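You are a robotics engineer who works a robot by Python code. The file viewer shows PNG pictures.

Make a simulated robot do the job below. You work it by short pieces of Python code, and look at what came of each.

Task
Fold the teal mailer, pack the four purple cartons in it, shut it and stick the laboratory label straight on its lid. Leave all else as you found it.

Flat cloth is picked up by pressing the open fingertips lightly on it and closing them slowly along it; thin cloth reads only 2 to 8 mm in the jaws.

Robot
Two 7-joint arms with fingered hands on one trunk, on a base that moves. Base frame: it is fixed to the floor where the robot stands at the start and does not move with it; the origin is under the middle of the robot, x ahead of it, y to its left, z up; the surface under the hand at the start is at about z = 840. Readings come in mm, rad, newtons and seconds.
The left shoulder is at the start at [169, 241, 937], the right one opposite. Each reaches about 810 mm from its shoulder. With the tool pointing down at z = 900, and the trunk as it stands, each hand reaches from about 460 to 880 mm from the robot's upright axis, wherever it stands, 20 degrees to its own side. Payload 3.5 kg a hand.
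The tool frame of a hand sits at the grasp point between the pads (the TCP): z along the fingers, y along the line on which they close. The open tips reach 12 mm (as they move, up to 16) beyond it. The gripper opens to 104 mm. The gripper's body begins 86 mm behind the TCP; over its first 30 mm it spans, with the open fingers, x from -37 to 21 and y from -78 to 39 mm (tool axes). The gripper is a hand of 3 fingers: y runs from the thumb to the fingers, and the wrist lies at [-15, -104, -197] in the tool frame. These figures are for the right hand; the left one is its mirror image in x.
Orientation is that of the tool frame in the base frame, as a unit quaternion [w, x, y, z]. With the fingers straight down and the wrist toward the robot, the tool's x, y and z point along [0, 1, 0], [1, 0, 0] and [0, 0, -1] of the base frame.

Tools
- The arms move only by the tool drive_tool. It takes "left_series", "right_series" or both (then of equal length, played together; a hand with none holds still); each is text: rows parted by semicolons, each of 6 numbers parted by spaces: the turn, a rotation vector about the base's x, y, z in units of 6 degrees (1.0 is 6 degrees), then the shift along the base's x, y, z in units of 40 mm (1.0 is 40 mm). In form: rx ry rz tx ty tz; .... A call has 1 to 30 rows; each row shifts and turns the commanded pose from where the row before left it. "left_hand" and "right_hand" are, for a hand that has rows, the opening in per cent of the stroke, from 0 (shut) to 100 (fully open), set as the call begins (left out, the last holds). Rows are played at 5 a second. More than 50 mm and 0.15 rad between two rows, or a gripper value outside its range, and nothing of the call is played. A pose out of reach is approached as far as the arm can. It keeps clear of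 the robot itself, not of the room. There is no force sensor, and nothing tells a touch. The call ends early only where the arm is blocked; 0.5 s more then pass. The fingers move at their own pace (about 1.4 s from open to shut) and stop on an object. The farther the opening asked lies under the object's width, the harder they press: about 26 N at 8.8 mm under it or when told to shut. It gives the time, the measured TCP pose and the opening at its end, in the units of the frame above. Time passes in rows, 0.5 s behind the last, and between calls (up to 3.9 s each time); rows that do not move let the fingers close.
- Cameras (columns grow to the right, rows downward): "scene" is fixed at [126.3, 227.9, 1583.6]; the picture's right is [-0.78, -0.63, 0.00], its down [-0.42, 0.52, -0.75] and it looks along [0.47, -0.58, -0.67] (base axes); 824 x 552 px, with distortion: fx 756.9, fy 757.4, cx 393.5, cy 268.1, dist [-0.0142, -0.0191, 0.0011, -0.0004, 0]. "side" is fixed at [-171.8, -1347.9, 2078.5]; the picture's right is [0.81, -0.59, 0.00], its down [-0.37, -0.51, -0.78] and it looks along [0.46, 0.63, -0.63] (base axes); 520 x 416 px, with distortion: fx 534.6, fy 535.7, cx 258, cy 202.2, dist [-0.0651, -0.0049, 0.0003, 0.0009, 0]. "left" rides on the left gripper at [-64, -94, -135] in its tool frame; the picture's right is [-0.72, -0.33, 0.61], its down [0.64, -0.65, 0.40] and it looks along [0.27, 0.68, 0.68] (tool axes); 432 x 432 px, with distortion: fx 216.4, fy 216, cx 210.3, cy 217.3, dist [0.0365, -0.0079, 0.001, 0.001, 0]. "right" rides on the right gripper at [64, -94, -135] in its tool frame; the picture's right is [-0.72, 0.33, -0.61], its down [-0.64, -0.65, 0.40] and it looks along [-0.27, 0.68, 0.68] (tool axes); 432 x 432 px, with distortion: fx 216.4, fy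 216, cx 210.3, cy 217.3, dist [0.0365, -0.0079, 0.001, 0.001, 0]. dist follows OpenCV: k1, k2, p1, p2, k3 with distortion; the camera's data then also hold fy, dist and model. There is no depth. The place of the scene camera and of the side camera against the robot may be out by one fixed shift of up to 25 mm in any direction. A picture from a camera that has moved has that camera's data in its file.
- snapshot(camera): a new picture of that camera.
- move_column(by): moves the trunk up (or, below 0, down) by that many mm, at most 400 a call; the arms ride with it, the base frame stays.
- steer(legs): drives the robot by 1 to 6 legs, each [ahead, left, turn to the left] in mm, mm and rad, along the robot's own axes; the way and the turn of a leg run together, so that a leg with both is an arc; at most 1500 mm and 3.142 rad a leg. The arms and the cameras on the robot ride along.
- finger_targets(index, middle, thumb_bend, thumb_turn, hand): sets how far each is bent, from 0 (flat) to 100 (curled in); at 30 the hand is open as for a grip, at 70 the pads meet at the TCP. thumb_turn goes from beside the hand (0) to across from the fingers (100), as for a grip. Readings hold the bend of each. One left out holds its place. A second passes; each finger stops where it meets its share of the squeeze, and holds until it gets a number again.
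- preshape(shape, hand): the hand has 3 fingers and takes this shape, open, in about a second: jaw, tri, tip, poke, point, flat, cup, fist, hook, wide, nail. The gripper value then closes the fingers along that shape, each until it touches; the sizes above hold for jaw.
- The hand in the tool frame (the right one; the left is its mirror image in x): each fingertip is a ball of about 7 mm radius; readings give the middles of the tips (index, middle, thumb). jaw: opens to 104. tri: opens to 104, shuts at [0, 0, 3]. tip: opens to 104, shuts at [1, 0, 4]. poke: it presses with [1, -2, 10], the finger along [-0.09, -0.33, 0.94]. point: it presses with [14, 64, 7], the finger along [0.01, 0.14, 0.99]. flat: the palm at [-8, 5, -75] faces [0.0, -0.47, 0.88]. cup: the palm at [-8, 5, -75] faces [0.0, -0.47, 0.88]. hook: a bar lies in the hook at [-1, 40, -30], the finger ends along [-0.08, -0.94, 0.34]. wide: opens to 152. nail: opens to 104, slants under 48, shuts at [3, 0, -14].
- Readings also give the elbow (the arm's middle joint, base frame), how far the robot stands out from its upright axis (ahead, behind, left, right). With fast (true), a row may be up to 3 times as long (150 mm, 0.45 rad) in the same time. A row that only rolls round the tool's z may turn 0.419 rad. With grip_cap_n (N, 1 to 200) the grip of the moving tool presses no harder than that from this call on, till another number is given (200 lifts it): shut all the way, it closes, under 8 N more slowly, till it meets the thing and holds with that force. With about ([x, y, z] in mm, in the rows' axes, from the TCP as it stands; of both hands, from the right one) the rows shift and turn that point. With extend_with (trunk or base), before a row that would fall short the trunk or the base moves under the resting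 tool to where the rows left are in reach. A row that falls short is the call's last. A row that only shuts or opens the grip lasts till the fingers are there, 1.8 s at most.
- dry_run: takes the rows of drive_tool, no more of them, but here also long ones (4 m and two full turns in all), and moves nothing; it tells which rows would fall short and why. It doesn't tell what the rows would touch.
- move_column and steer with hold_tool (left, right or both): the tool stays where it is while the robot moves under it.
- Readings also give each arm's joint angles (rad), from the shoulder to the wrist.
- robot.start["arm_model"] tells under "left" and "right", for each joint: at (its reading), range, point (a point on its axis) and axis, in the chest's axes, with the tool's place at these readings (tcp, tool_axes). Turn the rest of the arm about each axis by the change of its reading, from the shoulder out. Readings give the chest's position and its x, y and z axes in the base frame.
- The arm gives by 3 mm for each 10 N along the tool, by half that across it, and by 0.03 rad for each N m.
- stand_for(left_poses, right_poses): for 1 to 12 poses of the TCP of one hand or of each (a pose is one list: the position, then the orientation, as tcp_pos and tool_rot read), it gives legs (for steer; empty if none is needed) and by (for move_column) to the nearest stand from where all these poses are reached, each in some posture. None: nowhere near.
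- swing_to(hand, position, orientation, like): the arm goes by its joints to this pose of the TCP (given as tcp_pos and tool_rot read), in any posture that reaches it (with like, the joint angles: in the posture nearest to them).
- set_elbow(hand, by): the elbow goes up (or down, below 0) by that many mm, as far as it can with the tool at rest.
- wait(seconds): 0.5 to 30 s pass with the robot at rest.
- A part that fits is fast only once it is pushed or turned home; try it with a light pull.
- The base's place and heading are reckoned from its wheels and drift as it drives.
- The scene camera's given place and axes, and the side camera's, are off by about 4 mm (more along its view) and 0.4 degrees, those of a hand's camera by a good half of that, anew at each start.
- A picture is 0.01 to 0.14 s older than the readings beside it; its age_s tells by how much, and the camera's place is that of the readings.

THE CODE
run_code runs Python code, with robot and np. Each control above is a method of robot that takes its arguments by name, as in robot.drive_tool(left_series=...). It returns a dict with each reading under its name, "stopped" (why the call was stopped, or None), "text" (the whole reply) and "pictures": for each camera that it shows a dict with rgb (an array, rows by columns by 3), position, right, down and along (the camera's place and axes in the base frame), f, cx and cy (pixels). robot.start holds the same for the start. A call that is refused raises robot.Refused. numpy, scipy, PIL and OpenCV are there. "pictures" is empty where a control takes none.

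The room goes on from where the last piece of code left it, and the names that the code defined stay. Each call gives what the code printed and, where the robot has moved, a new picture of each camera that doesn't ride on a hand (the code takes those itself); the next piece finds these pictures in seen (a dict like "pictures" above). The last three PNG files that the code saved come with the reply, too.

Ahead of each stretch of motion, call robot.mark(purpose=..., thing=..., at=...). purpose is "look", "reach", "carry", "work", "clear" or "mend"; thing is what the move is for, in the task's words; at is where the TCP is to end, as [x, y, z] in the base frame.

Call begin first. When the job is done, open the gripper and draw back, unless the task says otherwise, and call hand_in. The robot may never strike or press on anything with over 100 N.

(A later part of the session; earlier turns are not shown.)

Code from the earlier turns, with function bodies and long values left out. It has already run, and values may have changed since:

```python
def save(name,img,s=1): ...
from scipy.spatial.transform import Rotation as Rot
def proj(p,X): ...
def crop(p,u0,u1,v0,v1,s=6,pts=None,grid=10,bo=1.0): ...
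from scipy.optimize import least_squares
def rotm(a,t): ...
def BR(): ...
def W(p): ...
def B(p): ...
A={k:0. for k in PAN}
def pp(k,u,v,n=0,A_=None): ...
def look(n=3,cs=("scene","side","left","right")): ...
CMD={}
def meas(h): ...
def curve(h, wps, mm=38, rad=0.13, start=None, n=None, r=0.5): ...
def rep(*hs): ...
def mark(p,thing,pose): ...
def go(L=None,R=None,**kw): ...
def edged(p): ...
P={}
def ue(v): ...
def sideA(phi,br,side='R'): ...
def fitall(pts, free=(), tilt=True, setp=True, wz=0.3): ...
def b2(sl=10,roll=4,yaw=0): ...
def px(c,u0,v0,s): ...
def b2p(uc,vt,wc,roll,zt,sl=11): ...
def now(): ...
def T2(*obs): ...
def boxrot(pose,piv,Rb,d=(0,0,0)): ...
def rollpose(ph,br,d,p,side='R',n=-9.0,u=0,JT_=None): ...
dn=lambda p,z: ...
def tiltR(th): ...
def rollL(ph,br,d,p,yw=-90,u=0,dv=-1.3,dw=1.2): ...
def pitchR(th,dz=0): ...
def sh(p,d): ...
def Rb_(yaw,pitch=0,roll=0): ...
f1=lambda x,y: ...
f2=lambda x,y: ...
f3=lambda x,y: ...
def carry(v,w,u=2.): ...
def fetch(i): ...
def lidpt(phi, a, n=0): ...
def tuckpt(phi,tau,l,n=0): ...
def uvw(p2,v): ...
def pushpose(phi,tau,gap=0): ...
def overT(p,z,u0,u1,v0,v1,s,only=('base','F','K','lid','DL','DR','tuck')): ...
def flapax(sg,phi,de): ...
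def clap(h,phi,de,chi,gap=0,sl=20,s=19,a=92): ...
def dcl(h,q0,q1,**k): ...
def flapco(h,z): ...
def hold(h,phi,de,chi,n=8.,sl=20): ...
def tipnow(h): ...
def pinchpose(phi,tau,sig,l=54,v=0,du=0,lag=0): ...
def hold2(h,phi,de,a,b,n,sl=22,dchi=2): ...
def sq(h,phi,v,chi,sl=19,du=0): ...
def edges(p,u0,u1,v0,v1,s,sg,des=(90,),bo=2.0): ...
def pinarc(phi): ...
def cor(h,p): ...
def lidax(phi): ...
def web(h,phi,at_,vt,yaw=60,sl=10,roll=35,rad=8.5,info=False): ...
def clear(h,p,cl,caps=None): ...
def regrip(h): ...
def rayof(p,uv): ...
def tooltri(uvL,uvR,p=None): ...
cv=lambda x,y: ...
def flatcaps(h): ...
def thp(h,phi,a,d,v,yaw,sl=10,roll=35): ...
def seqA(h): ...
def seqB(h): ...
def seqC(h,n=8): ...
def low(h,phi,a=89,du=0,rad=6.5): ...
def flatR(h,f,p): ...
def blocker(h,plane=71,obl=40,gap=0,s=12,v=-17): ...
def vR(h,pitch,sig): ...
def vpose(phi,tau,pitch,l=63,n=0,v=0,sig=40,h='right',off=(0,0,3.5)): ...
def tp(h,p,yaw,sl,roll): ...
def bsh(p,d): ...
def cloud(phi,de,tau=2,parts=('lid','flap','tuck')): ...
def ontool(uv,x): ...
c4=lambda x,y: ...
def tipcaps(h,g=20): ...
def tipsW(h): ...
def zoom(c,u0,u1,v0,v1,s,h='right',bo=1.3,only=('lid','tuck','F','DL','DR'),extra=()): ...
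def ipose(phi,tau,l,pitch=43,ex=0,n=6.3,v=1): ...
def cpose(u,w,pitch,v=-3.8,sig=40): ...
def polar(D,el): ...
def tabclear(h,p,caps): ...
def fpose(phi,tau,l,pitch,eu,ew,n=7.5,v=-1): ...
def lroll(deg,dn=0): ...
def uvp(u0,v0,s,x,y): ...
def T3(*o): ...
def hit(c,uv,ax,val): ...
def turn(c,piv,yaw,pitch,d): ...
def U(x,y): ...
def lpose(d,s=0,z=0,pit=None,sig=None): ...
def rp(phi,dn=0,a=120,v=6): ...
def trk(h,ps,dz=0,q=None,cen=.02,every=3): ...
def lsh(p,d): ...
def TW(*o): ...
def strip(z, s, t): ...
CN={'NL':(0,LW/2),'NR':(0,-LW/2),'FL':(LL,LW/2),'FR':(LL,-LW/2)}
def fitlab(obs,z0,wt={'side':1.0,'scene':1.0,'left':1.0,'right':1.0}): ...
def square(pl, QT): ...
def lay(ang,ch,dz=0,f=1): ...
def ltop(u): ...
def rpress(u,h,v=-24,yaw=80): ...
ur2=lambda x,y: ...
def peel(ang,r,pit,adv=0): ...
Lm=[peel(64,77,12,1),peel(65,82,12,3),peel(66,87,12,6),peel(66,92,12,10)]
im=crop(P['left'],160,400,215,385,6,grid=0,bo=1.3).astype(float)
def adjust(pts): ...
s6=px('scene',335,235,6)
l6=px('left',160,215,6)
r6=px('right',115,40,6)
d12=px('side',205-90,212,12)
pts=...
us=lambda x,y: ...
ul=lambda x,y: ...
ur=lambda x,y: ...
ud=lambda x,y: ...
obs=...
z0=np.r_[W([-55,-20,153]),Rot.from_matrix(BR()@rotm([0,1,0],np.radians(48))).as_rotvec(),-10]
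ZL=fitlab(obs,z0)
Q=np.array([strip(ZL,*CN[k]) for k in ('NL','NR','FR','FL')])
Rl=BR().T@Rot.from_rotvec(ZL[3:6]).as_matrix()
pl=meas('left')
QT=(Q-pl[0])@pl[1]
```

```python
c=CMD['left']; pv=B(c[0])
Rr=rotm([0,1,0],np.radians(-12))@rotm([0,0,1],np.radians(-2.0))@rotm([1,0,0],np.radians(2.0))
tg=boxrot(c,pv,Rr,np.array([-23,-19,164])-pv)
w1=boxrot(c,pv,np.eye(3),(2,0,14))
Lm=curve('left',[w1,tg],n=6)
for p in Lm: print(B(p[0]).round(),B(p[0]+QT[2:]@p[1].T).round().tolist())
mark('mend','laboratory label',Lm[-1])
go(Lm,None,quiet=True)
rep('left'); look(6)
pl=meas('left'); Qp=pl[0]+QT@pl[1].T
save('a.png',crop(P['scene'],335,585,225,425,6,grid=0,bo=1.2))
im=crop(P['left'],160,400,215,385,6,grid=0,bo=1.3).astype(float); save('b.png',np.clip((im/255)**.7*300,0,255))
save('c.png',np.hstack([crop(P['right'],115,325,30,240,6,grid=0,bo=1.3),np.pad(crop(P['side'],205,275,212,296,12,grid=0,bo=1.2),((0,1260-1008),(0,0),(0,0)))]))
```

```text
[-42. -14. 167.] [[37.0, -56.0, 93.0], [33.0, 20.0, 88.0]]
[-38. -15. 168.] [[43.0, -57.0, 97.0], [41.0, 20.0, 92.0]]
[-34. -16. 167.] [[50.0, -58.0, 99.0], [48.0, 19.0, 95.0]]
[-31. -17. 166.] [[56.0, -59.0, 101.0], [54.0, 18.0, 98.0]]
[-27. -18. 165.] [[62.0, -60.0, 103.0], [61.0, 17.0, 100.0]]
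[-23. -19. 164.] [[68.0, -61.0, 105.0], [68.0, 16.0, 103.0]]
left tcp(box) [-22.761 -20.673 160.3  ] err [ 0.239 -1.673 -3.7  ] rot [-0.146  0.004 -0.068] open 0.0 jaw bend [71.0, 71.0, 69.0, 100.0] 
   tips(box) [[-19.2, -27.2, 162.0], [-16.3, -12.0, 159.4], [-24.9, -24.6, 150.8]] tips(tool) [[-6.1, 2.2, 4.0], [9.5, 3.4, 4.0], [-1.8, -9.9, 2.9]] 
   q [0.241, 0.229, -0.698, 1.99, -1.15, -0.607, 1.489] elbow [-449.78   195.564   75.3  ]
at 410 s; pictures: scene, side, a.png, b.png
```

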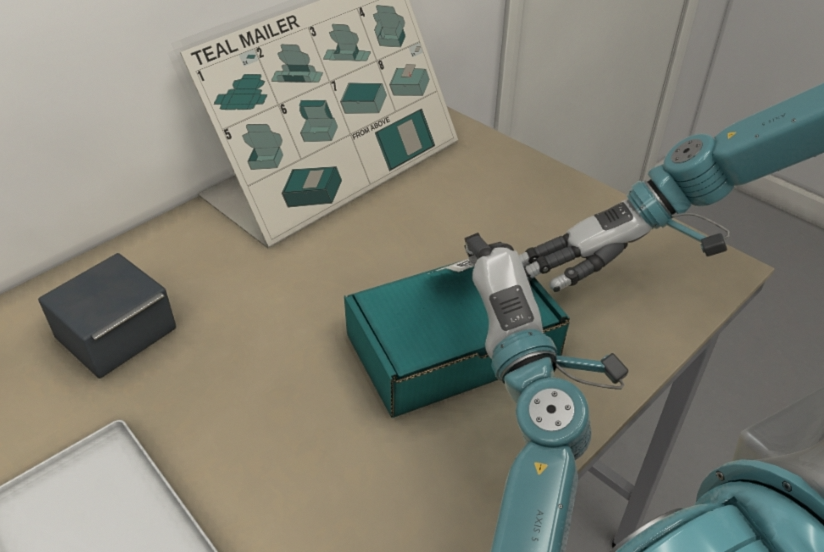

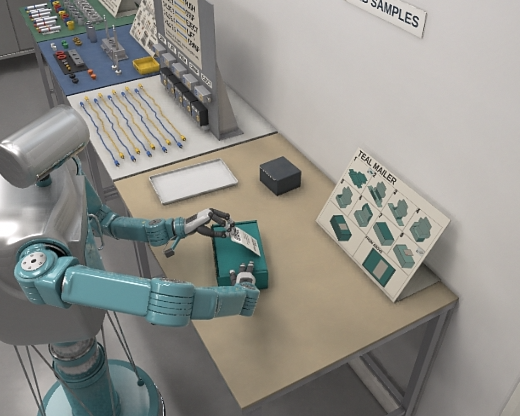

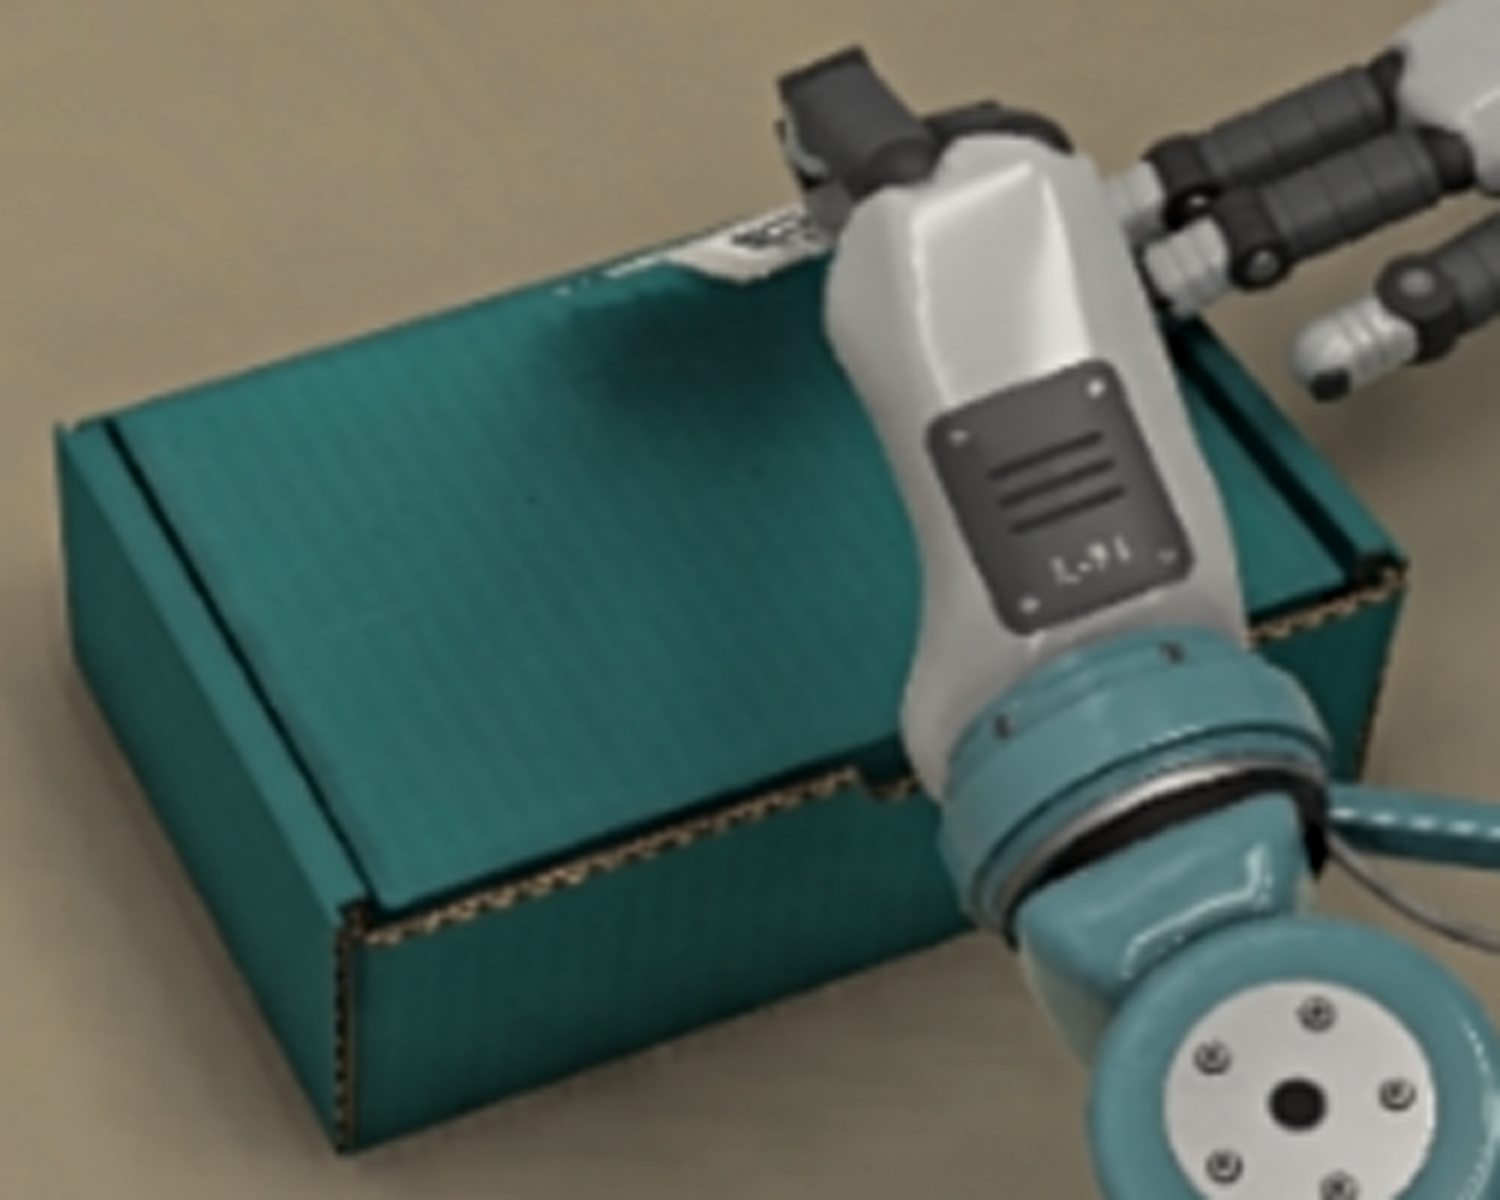

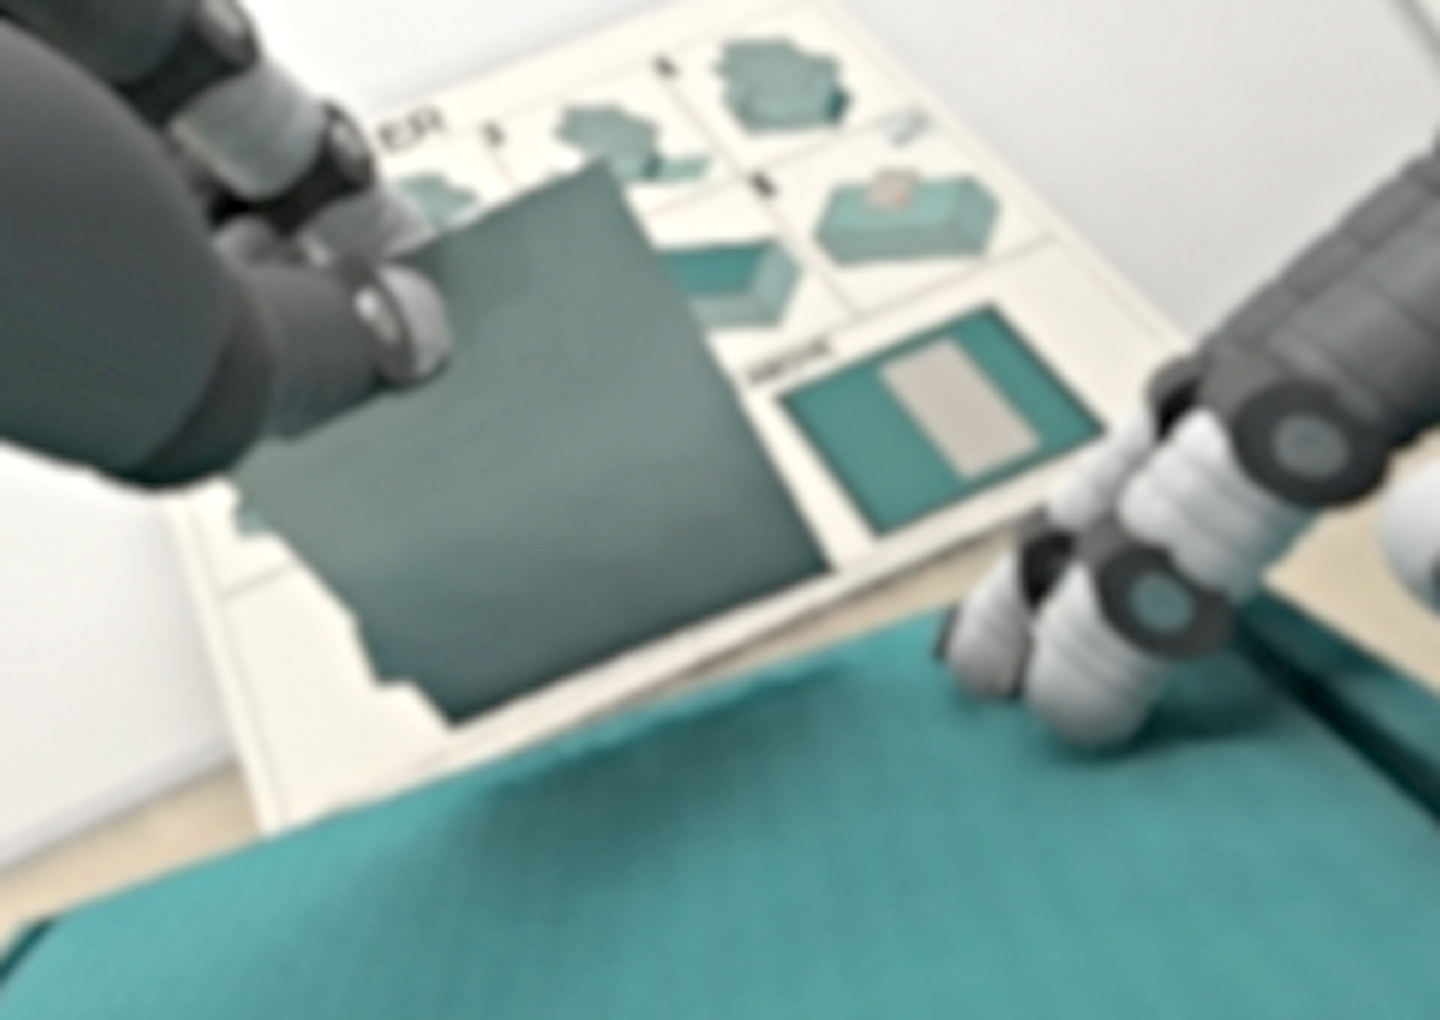

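```python
save('a.png',crop(P['right'],115,325,30,240,6,grid=0,bo=1.3))
save('b.png',crop(P['side'],205,275,212,296,12,grid=0,bo=1.2))
```

```text
at 410 s; pictures: a.png, b.png
```

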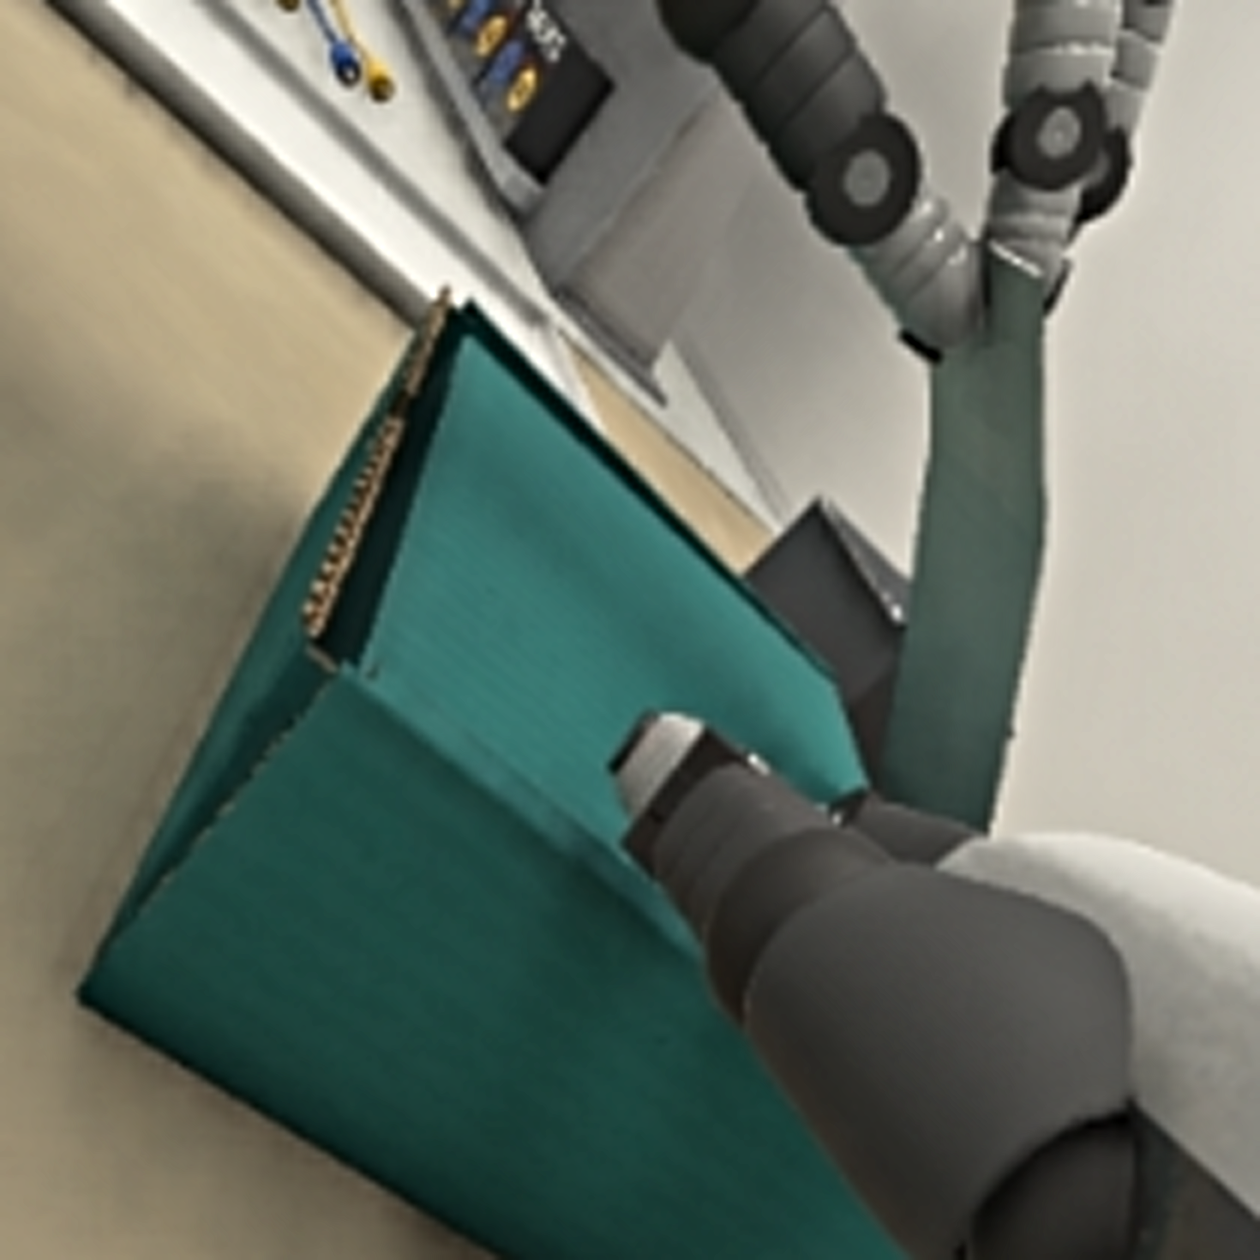

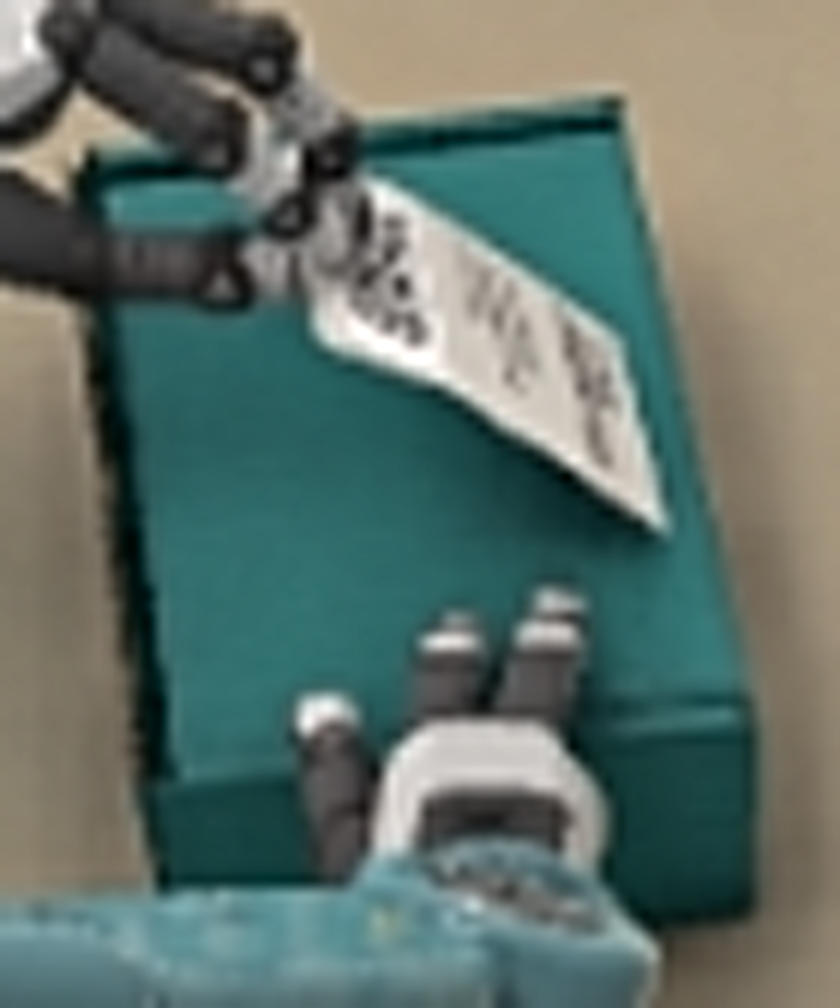

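```python
l6=px('left',160,215,6); r6b=px('right',115,30,6)
pts2=[p for p in pts if p[0] in('scene','side')]+[l6('lid',143,106,-1.5,52,918),r6b('lid',284,106,-1.5,462,338),r6b('F',-143,114,0,446,290),r6b('F',-143,-114,0,312,635),r6b('OR',-73,-117.5,-1.5,74,997),r6b('lid',143,106,-1.5,836,686)]
adjust(pts2)
us=lambda x,y:('scene',uvp(335,225,6,x,y)); ur=lambda x,y:('right',uvp(115,30,6,x,y)); ud=lambda x,y:('side',uvp(205,212,12,x,y))
obs=[('NR',ul(603,155)),('FR',ul(836,570)),('FL',ul(452,728)),('NR',ur(1046,275)),('NR',ud(320,345)),('FR',ud(672,537)),('FL',ud(614,332)),('FL',us(552,294)),('NL',us(752,284))]
for k in ('NR','FR','FL'): print(k,T3(*[o for kk,o in obs if kk==k]))
z0=np.r_[W([-28,-20,160]),Rot.from_matrix(BR()@rotm([0,1,0],np.radians(25))).as_rotvec(),35]
ZL=fitlab(obs,z0); Q=np.array([strip(ZL,*CN[k]) for k in ('NL','NR','FR','FL')]); print(B(Q).round(1))
Rl=BR().T@Rot.from_rotvec(ZL[3:6]).as_matrix(); print('cross',Rl[:,1],'along',Rl[:,0])
QT=(Q-pl[0])@pl[1]; print(QT.round(1)); print(proj(P['left'],W(pp('lid',143,106,-1.5))),uvp(160,215,6,52,918))
```

```text
scene [ 0.02 -0.06 -0.04] [-0.4  0.2  0.1] 0.32
side [ 0.02 -0.    0.03] [-0.1  0.1  0.1] 0.36
right [ 0.02 -0.2   0.16] [-0.2 -1.   0.5] 0.49
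NR (array([-27. , -60.5, 161.3]), array([1. , 1.3, 1. ]))
FR (array([ 58.8, -62.8,  86.4]), array([1., 1.]))
FL (array([54.7, 12.1, 85.2]), array([1.1, 1. , 0.1]))
res [('NRle', [1.1, -2.3]), ('FRle', [1.3, -0.9]), ('FLle', [-1.1, 0.6]), ('NRri', [-0.7, 0.0]), ('NRsi', [0.0, -0.3]), ('FRsi', [-0.3, -0.4]), ('FLsi', [0.6, 0.3]), ('FLsc', [-1.3, 0.2]), ('NLsc', [-2.9, 0.1])] bend 39
[[-28.4  15.7 158. ]
 [-27.2 -61.2 162. ]
 [ 57.7 -63.7  87.8]
 [ 56.5  13.2  83.8]]
cross [-0.015  0.999 -0.052] along [ 0.93  -0.005 -0.366]
[[ 34.6   0.9 -12.7]
 [-40.   -6.5   5. ]
 [-12.2 -33.9 110.8]
 [ 62.4 -26.6  93.1]]
[169.761 365.736] (168.16666666666666, 367.5)
at 410 s; pictures: none, as the robot has not moved
```

```python
N0=B(Q[:2].mean(0)); c0=CMD['left']
Rc_=rotm([0,0,1],np.radians(-0.7))@rotm([1,0,0],np.radians(2.5))
E=np.array([57.5,73.0])
Lm=[lay(41.3,112.6,6,.6),lay(41.3,112.6,1),lay(37.5,113.4),lay(33,114),lay(28.5,114),lay(24,113.6),lay(20,112.9),lay(16.5,112.2),lay(13.5,111.5),lay(10.8,110.8)]
print([B(p[0]).round(1).tolist() for p in Lm]); p=Lm[-1]; print(p[0]+p[1]@[15,-104,-197],p[0]+p[1]@[-64,-94,-135])
mark('carry','laboratory label',Lm[-1])
go(Lm,None,quiet=True)
rep('left'); look(6)
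T_=[W([u,v,75.2-(57-u)*.04]) for u,v in[(56.5,18.5),(56.5,-58.5),(-58.5,-58.5),(-58.5,18.5)]]
save('a.png',crop(P['scene'],335,585,235,425,6,grid=0,bo=1.2,pts=T_))
save('b.png',np.hstack([crop(P['left'],150,390,150,390,4,grid=0,bo=1.3),crop(P['right'],130,290,60,220,6,grid=0,bo=1.3)]))
save('c.png',crop(P['side'],205,275,212,296,12,grid=0,bo=1.2,pts=T_))
```

```text
[[-22.3, -16.9, 157.4], [-22.3, -17.0, 152.5], [-27.6, -17.0, 146.2], [-33.3, -17.0, 139.2], [-37.8, -17.0, 131.5], [-41.4, -17.0, 123.3], [-43.7, -17.0, 115.8], [-45.2, -17.0, 109.0], [-46.1, -17.0, 103.2], [-46.5, -17.0, 97.9]]
[ 257.559 -189.967  925.864] [ 256.54  -290.862  923.829]
left tcp(box) [-47.108 -20.237  95.8  ] err [-0.612 -3.236 -2.106] rot [0.105 0.16  0.268] open 0.0 jaw bend [71.0, 71.0, 68.0, 100.0] 
   tips(box) [[-43.5, -26.8, 97.2], [-39.9, -9.5, 95.9], [-49.2, -22.7, 87.0]] tips(tool) [[-6.1, 2.2, 4.0], [11.5, 4.5, 3.9], [-1.0, -9.0, 2.4]] 
   q [0.127, 0.253, -0.712, 1.876, -1.52, -0.56, 1.815] elbow [-486.957  201.191   72.6  ]
at 414 s; pictures: scene, side, a.png, b.png, c.png
```

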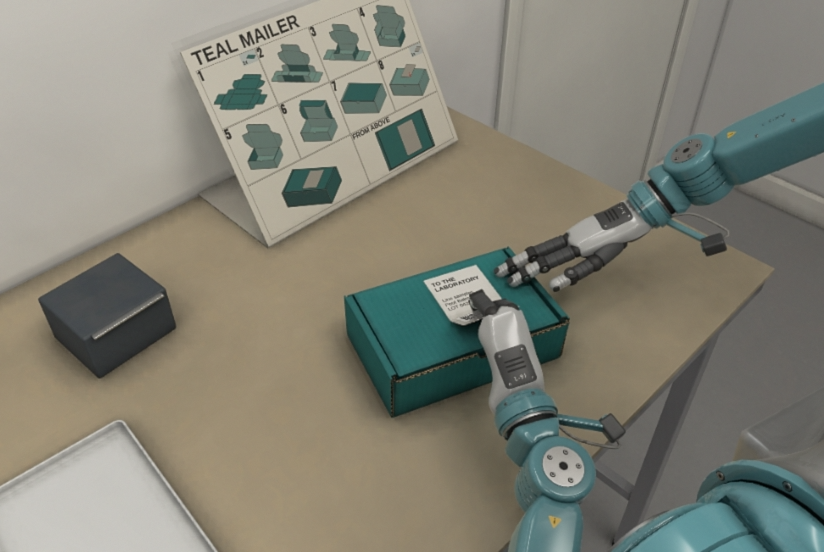

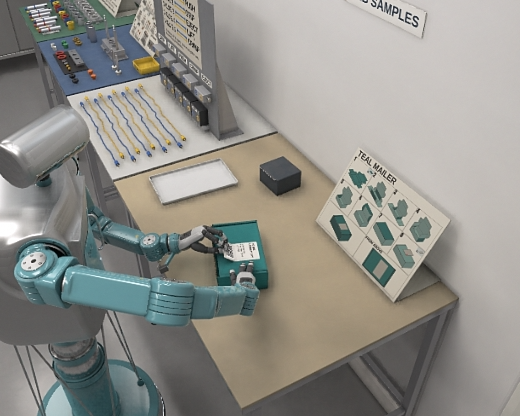

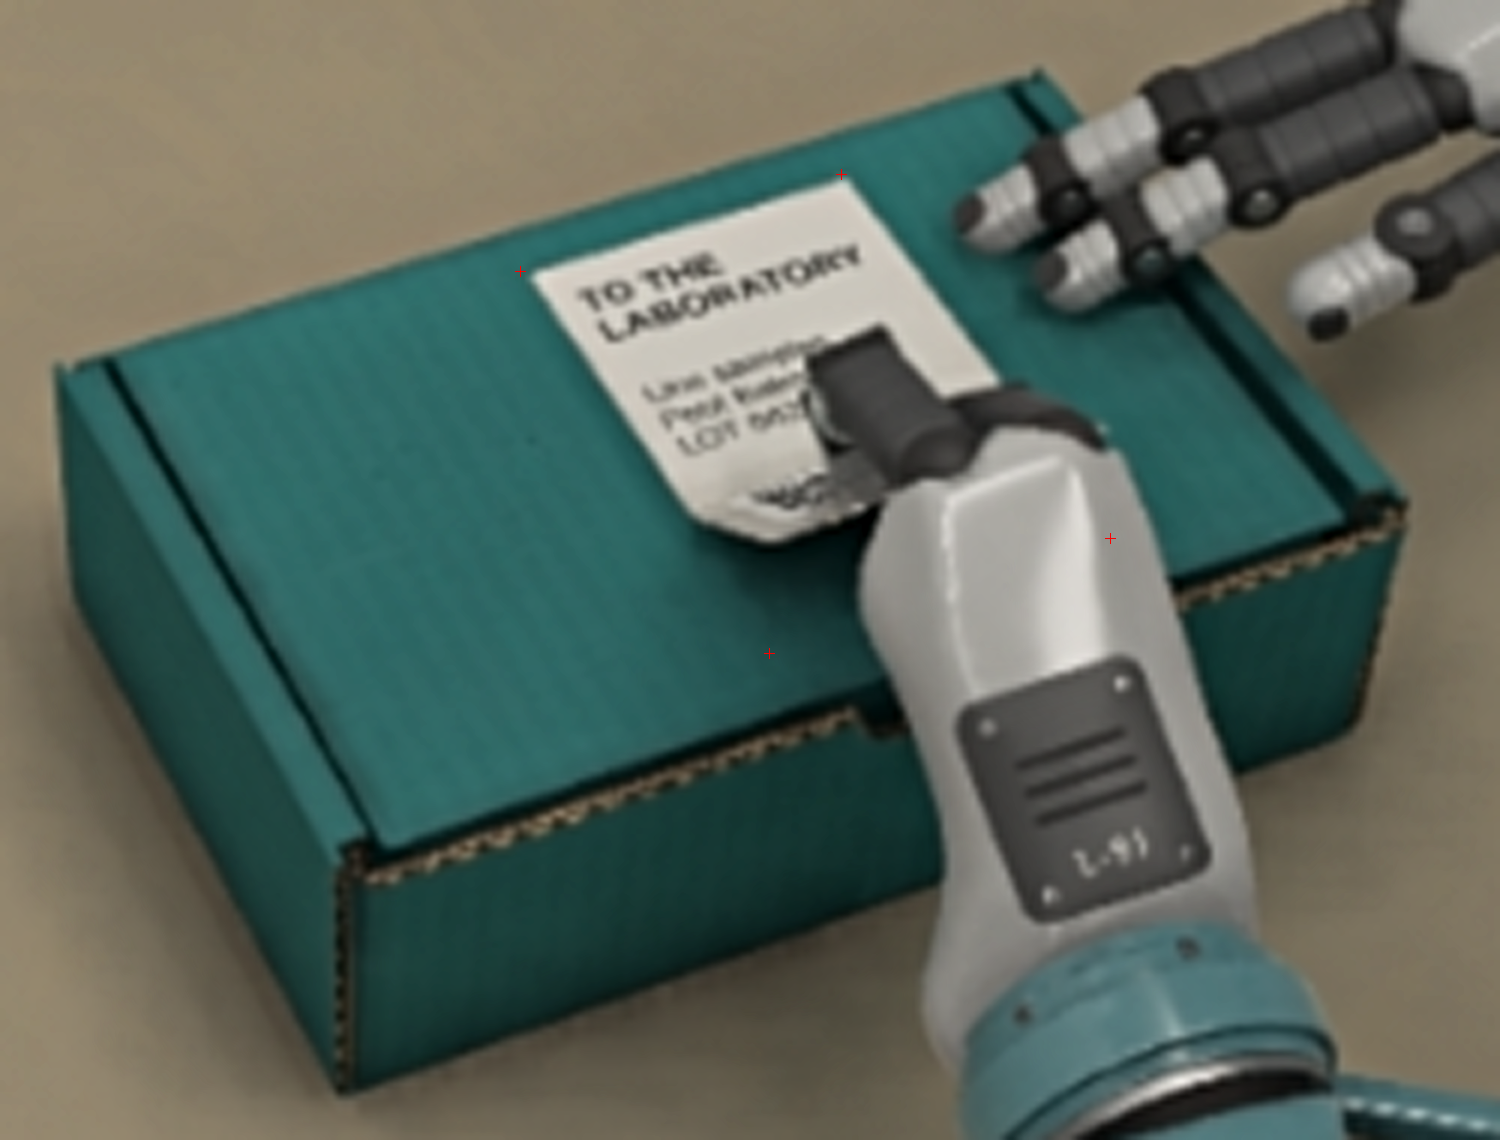

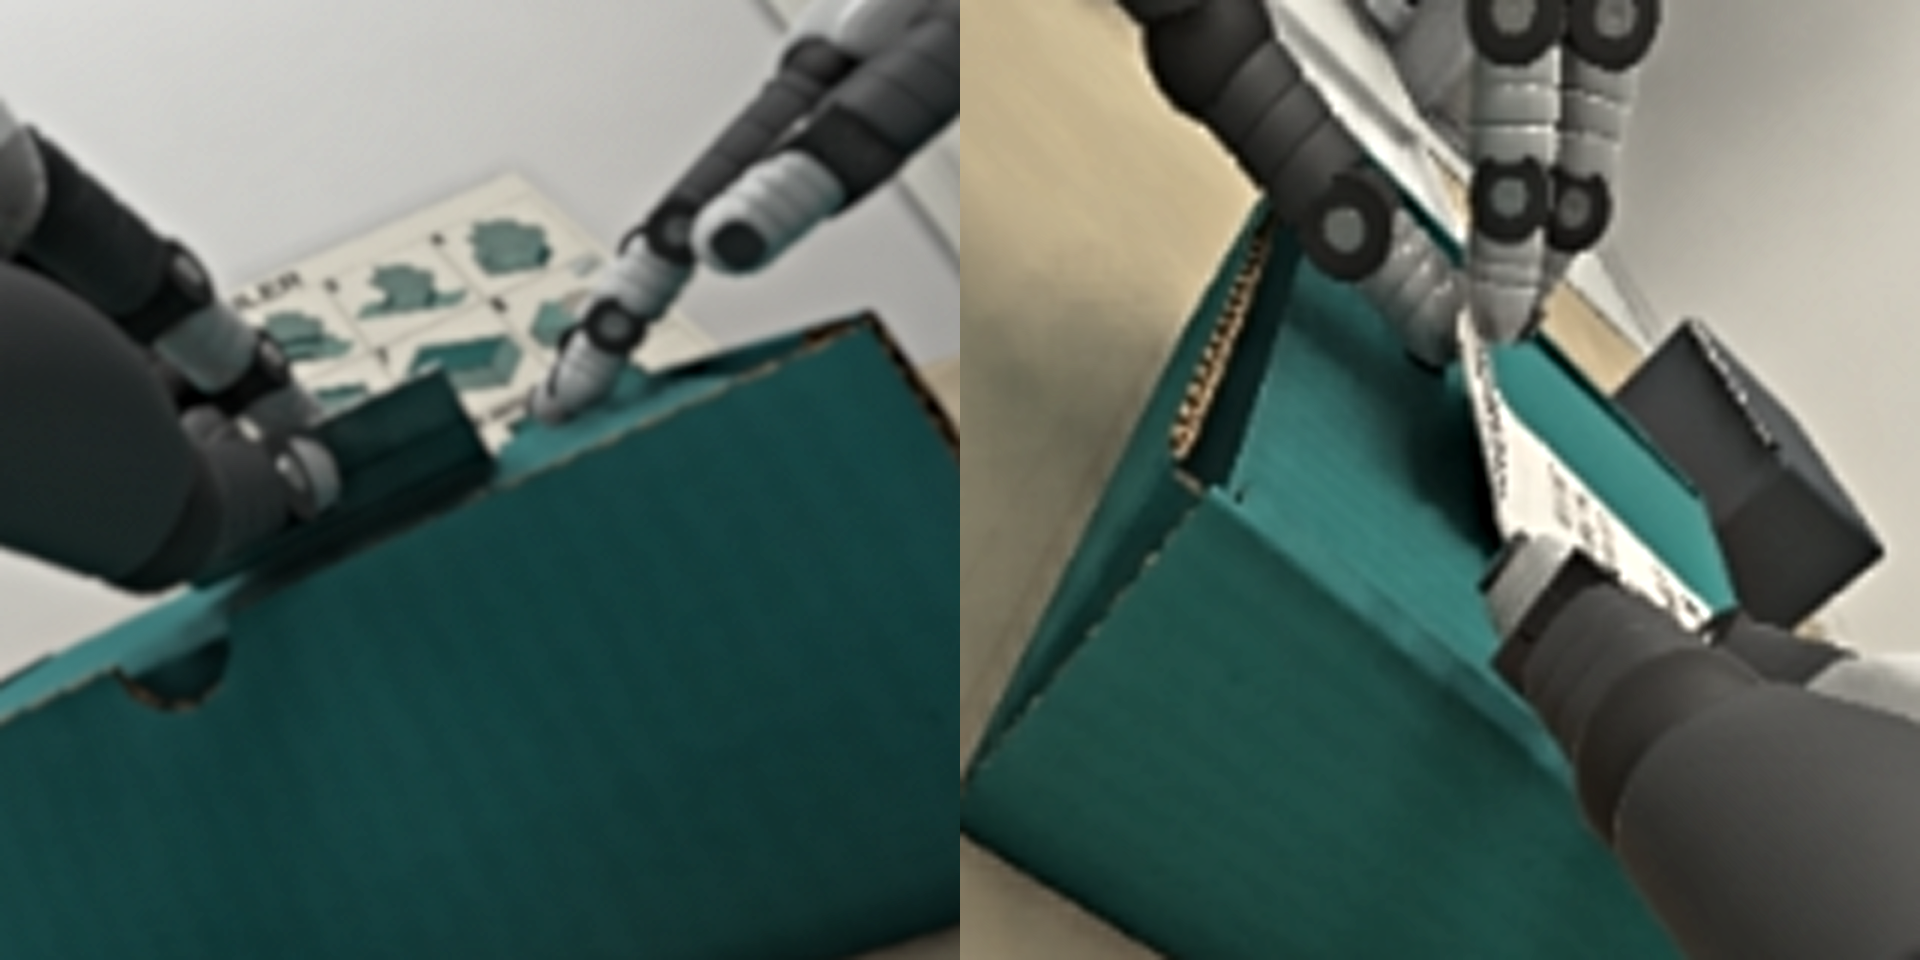

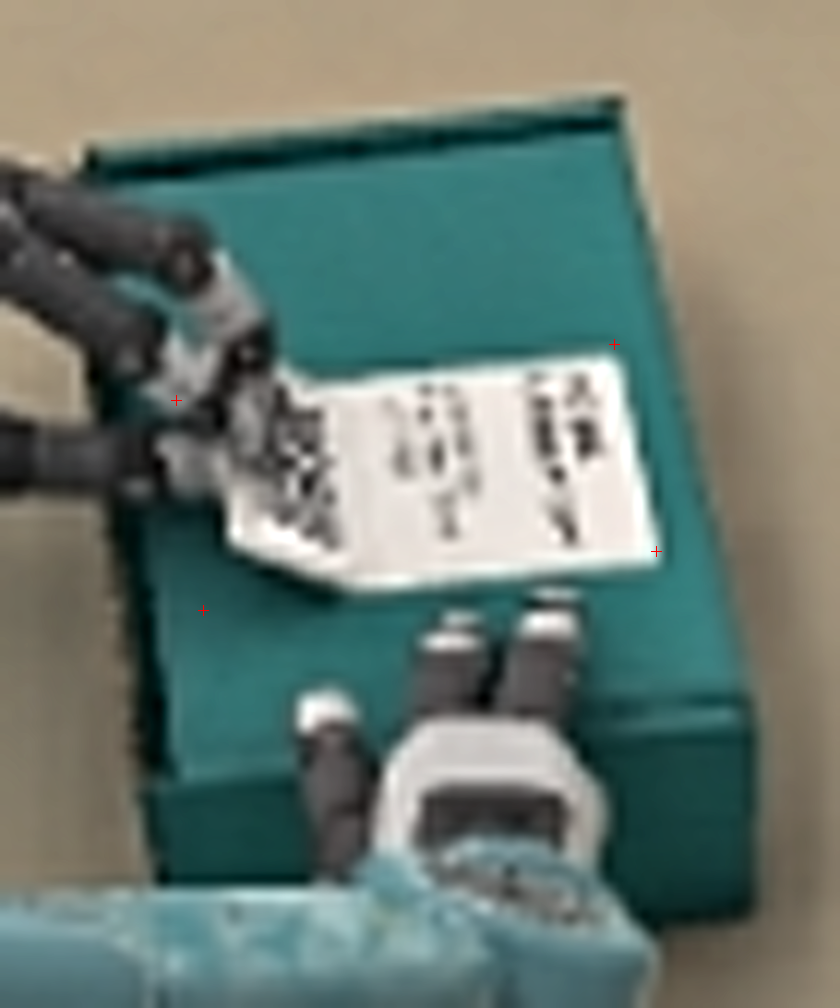

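```python
def rq(u,h,v=-31,yaw=90): return rpress(u,h,v,yaw)
r0=CMD['right']
Rm=[bsh(r0,(0,0,8))]+curve('right',[rq(16,21,-60,86),rq(25,14)],start=bsh(r0,(0,0,8)),n=4)+[rq(25,9),rq(25,6),rq(25,4.5),rq(25,4.5),rq(25,4.5)]
mark('work','laboratory label',Rm[-1])
go(None,Rm,quiet=True); rep('right'); look(4)
ima=crop(P['scene'],405,545,245,365,6,grid=0,bo=1.2,pts=T_)
Rm=[rq(25,12),rq(19,17),rq(7,18),rq(-5,16),rq(-9,11),rq(-9,7.5),rq(-9,5.5),rq(-9,4.5),rq(-9,4.5)]
mark('work','laboratory label',Rm[-1])
go(None,Rm,quiet=True); rep(); look(5)
save('a.png',np.hstack([ima,crop(P['scene'],405,545,245,365,6,grid=0,bo=1.2,pts=T_)]))
save('b.png',np.hstack([crop(P['left'],150,390,150,390,4,grid=0,bo=1.3),crop(P['right'],110,270,40,200,6,grid=0,bo=1.3)]))
```

```text
right tcp(box) [  33.571 -116.78    32.3  ] err [-1.429  0.916  0.455] rot [ 0.568  0.208 -0.23 ] open 0.0 flat bend [0.0, 0.0, 71.0, 0.0] 
   tips(box) [[22.3, -29.4, 79.1], [44.9, -16.6, 79.7], [-5.8, -72.7, 90.9]] tips(tool) [[11.8, 95.9, -25.0], [-10.8, 108.6, -22.6], [39.8, 56.4, -46.5]] 
   q [1.625, 0.269, -2.218, 0.86, -0.051, 0.822, 1.433] elbow [-171.102 -375.538  330.8  ]
left tcp(box) [-46.152 -19.05   95.7  ] err [ 0.343 -2.05  -2.206] rot [0.023 0.211 0.209] open 0.0 jaw bend [71.0, 71.0, 69.0, 100.0] 
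   tips(box) [[-42.6, -25.6, 97.1], [-38.5, -8.8, 95.4], [-47.6, -21.4, 87.0]] tips(tool) [[-6.1, 2.2, 4.0], [11.2, 4.3, 4.5], [-0.8, -8.6, 3.0]] 
   q [0.126, 0.253, -0.712, 1.878, -1.518, -0.56, 1.813] elbow [-486.957  201.191   72.6  ]
right tcp(box) [   0.561 -118.79    31.6  ] err [-0.439 -1.095  1.115] rot [ 0.451  0.206 -0.454] open 0.0 flat bend [0.0, 0.0, 71.0, 0.0] 
   tips(box) [[-10.4, -31.2, 78.3], [12.3, -18.5, 78.8], [-38.7, -74.4, 90.1]] tips(tool) [[11.8, 95.9, -25.0], [-10.8, 108.6, -22.6], [39.8, 56.4, -46.5]] 
   q [1.686, 0.372, -2.234, 1.147, -0.075, 0.649, 1.445] elbow [-176.342 -404.698  347.6  ]
at 418 s; pictures: scene, side, a.png, b.png
```

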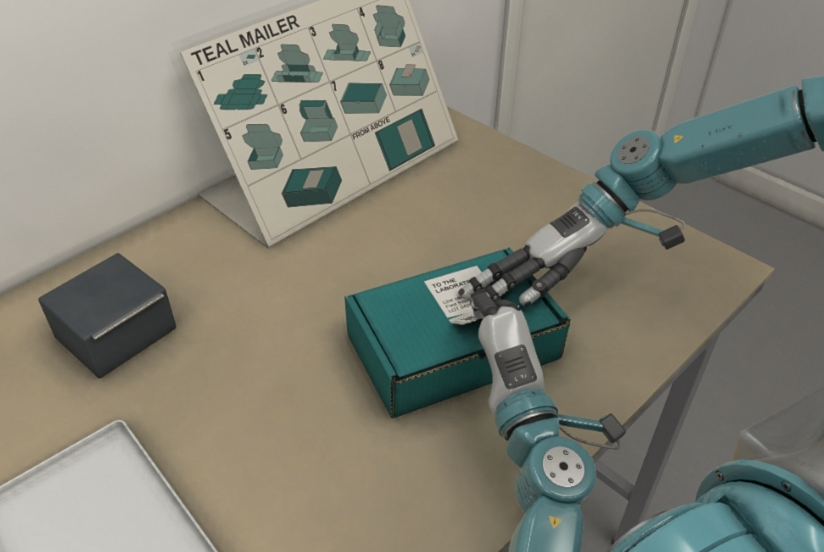

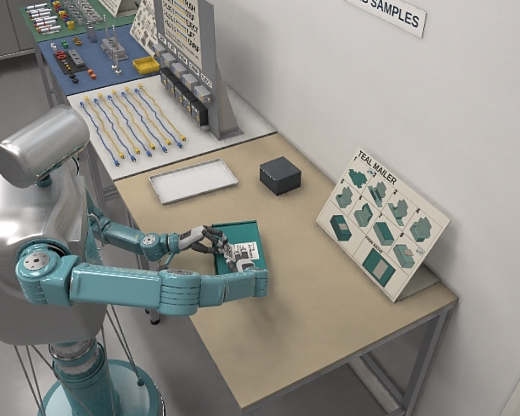

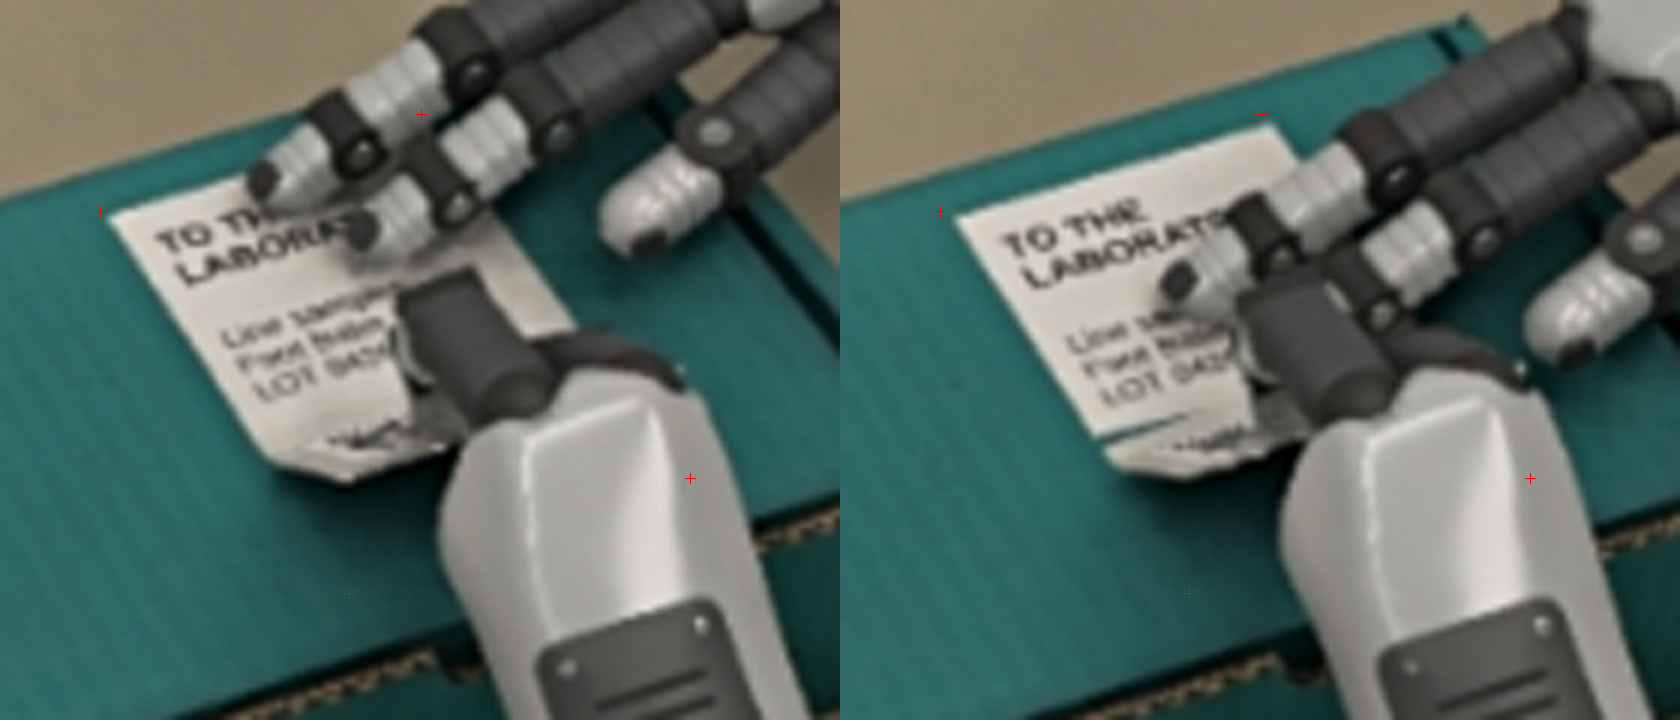

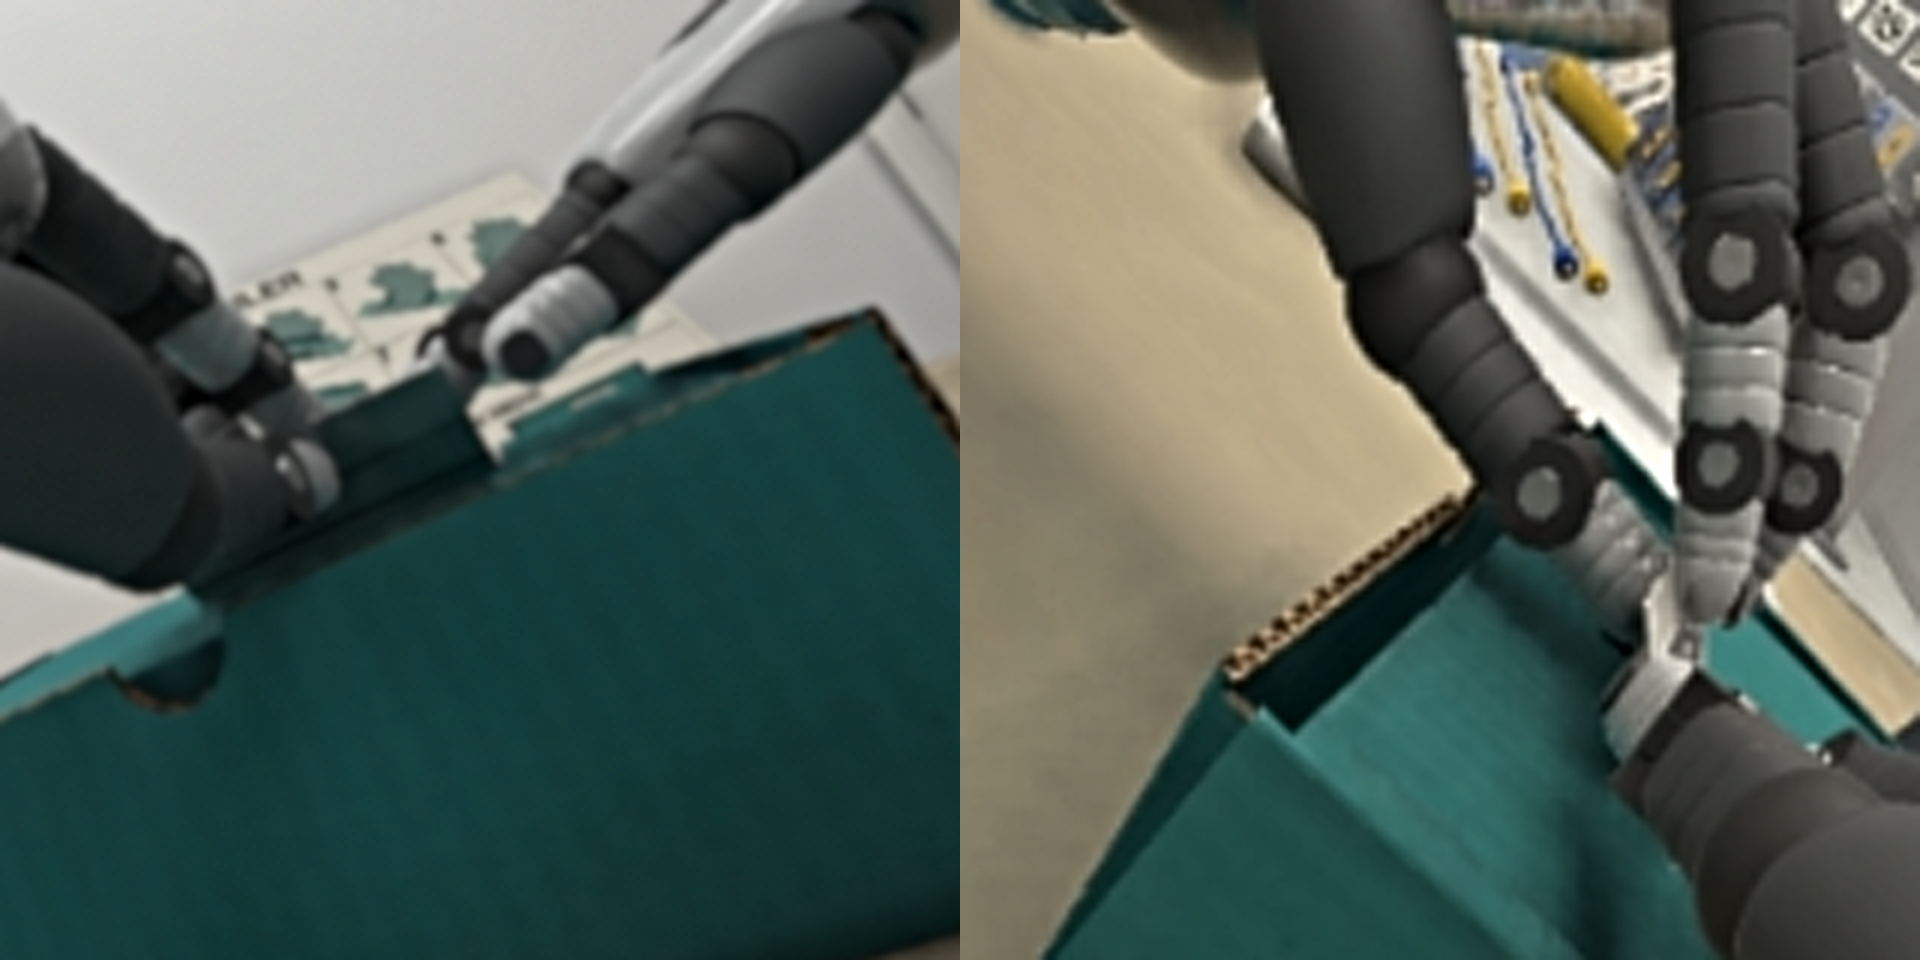

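```python
c=CMD['left']
Lm=[bsh(c,d) for d in [(4,-1,4),(7.5,-2,8.5),(7.5,-2,8.5),(7.5,-2,8.5)]]
mark('clear','laboratory label',Lm[-1])
go(Lm,None,lh=30,quiet=True); rep(); look(5)
save('a.png',crop(P['scene'],405,565,245,385,8,grid=0,bo=1.2,pts=T_))
save('b.png',np.hstack([crop(P['left'],170,330,190,350,6,grid=0,bo=1.3),crop(P['right'],130,290,60,220,6,grid=0,bo=1.3)]))
save('c.png',crop(P['side'],205,265,220,275,16,grid=0,bo=1.2))
```

```text
left tcp(box) [-40.895 -19.996 105.9  ] err [-1.9   -0.996 -0.506] rot [0.062 0.116 0.316] open 36.2 jaw bend [58.0, 58.0, 55.0, 100.0] 
   tips(box) [[-28.5, -24.7, 124.8], [-25.9, -7.7, 123.0], [-53.3, -23.2, 78.1]] tips(tool) [[-6.3, 21.9, 3.9], [10.9, 23.2, 3.2], [0.3, -30.6, 1.6]] 
   q [0.143, 0.239, -0.698, 1.888, -1.459, -0.546, 1.749] elbow [-480.418  197.189   71.3  ]
right tcp(box) [   0.253 -117.143   32.4  ] err [-0.747  0.553  1.915] rot [ 0.712  0.154 -0.488] open 96.0 flat bend [1.0, 0.0, 71.0, 0.0] 
   tips(box) [[-9.4, -28.9, 79.6], [12.7, -17.7, 77.1], [-39.0, -73.0, 91.1]] tips(tool) [[10.5, 96.8, -24.9], [-11.5, 107.3, -19.9], [39.8, 56.4, -46.5]] 
   q [1.686, 0.374, -2.232, 1.148, -0.073, 0.648, 1.443] elbow [-175.174 -408.607  350.1  ]
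at 420 s; pictures: scene, side, a.png, b.png, c.png
```

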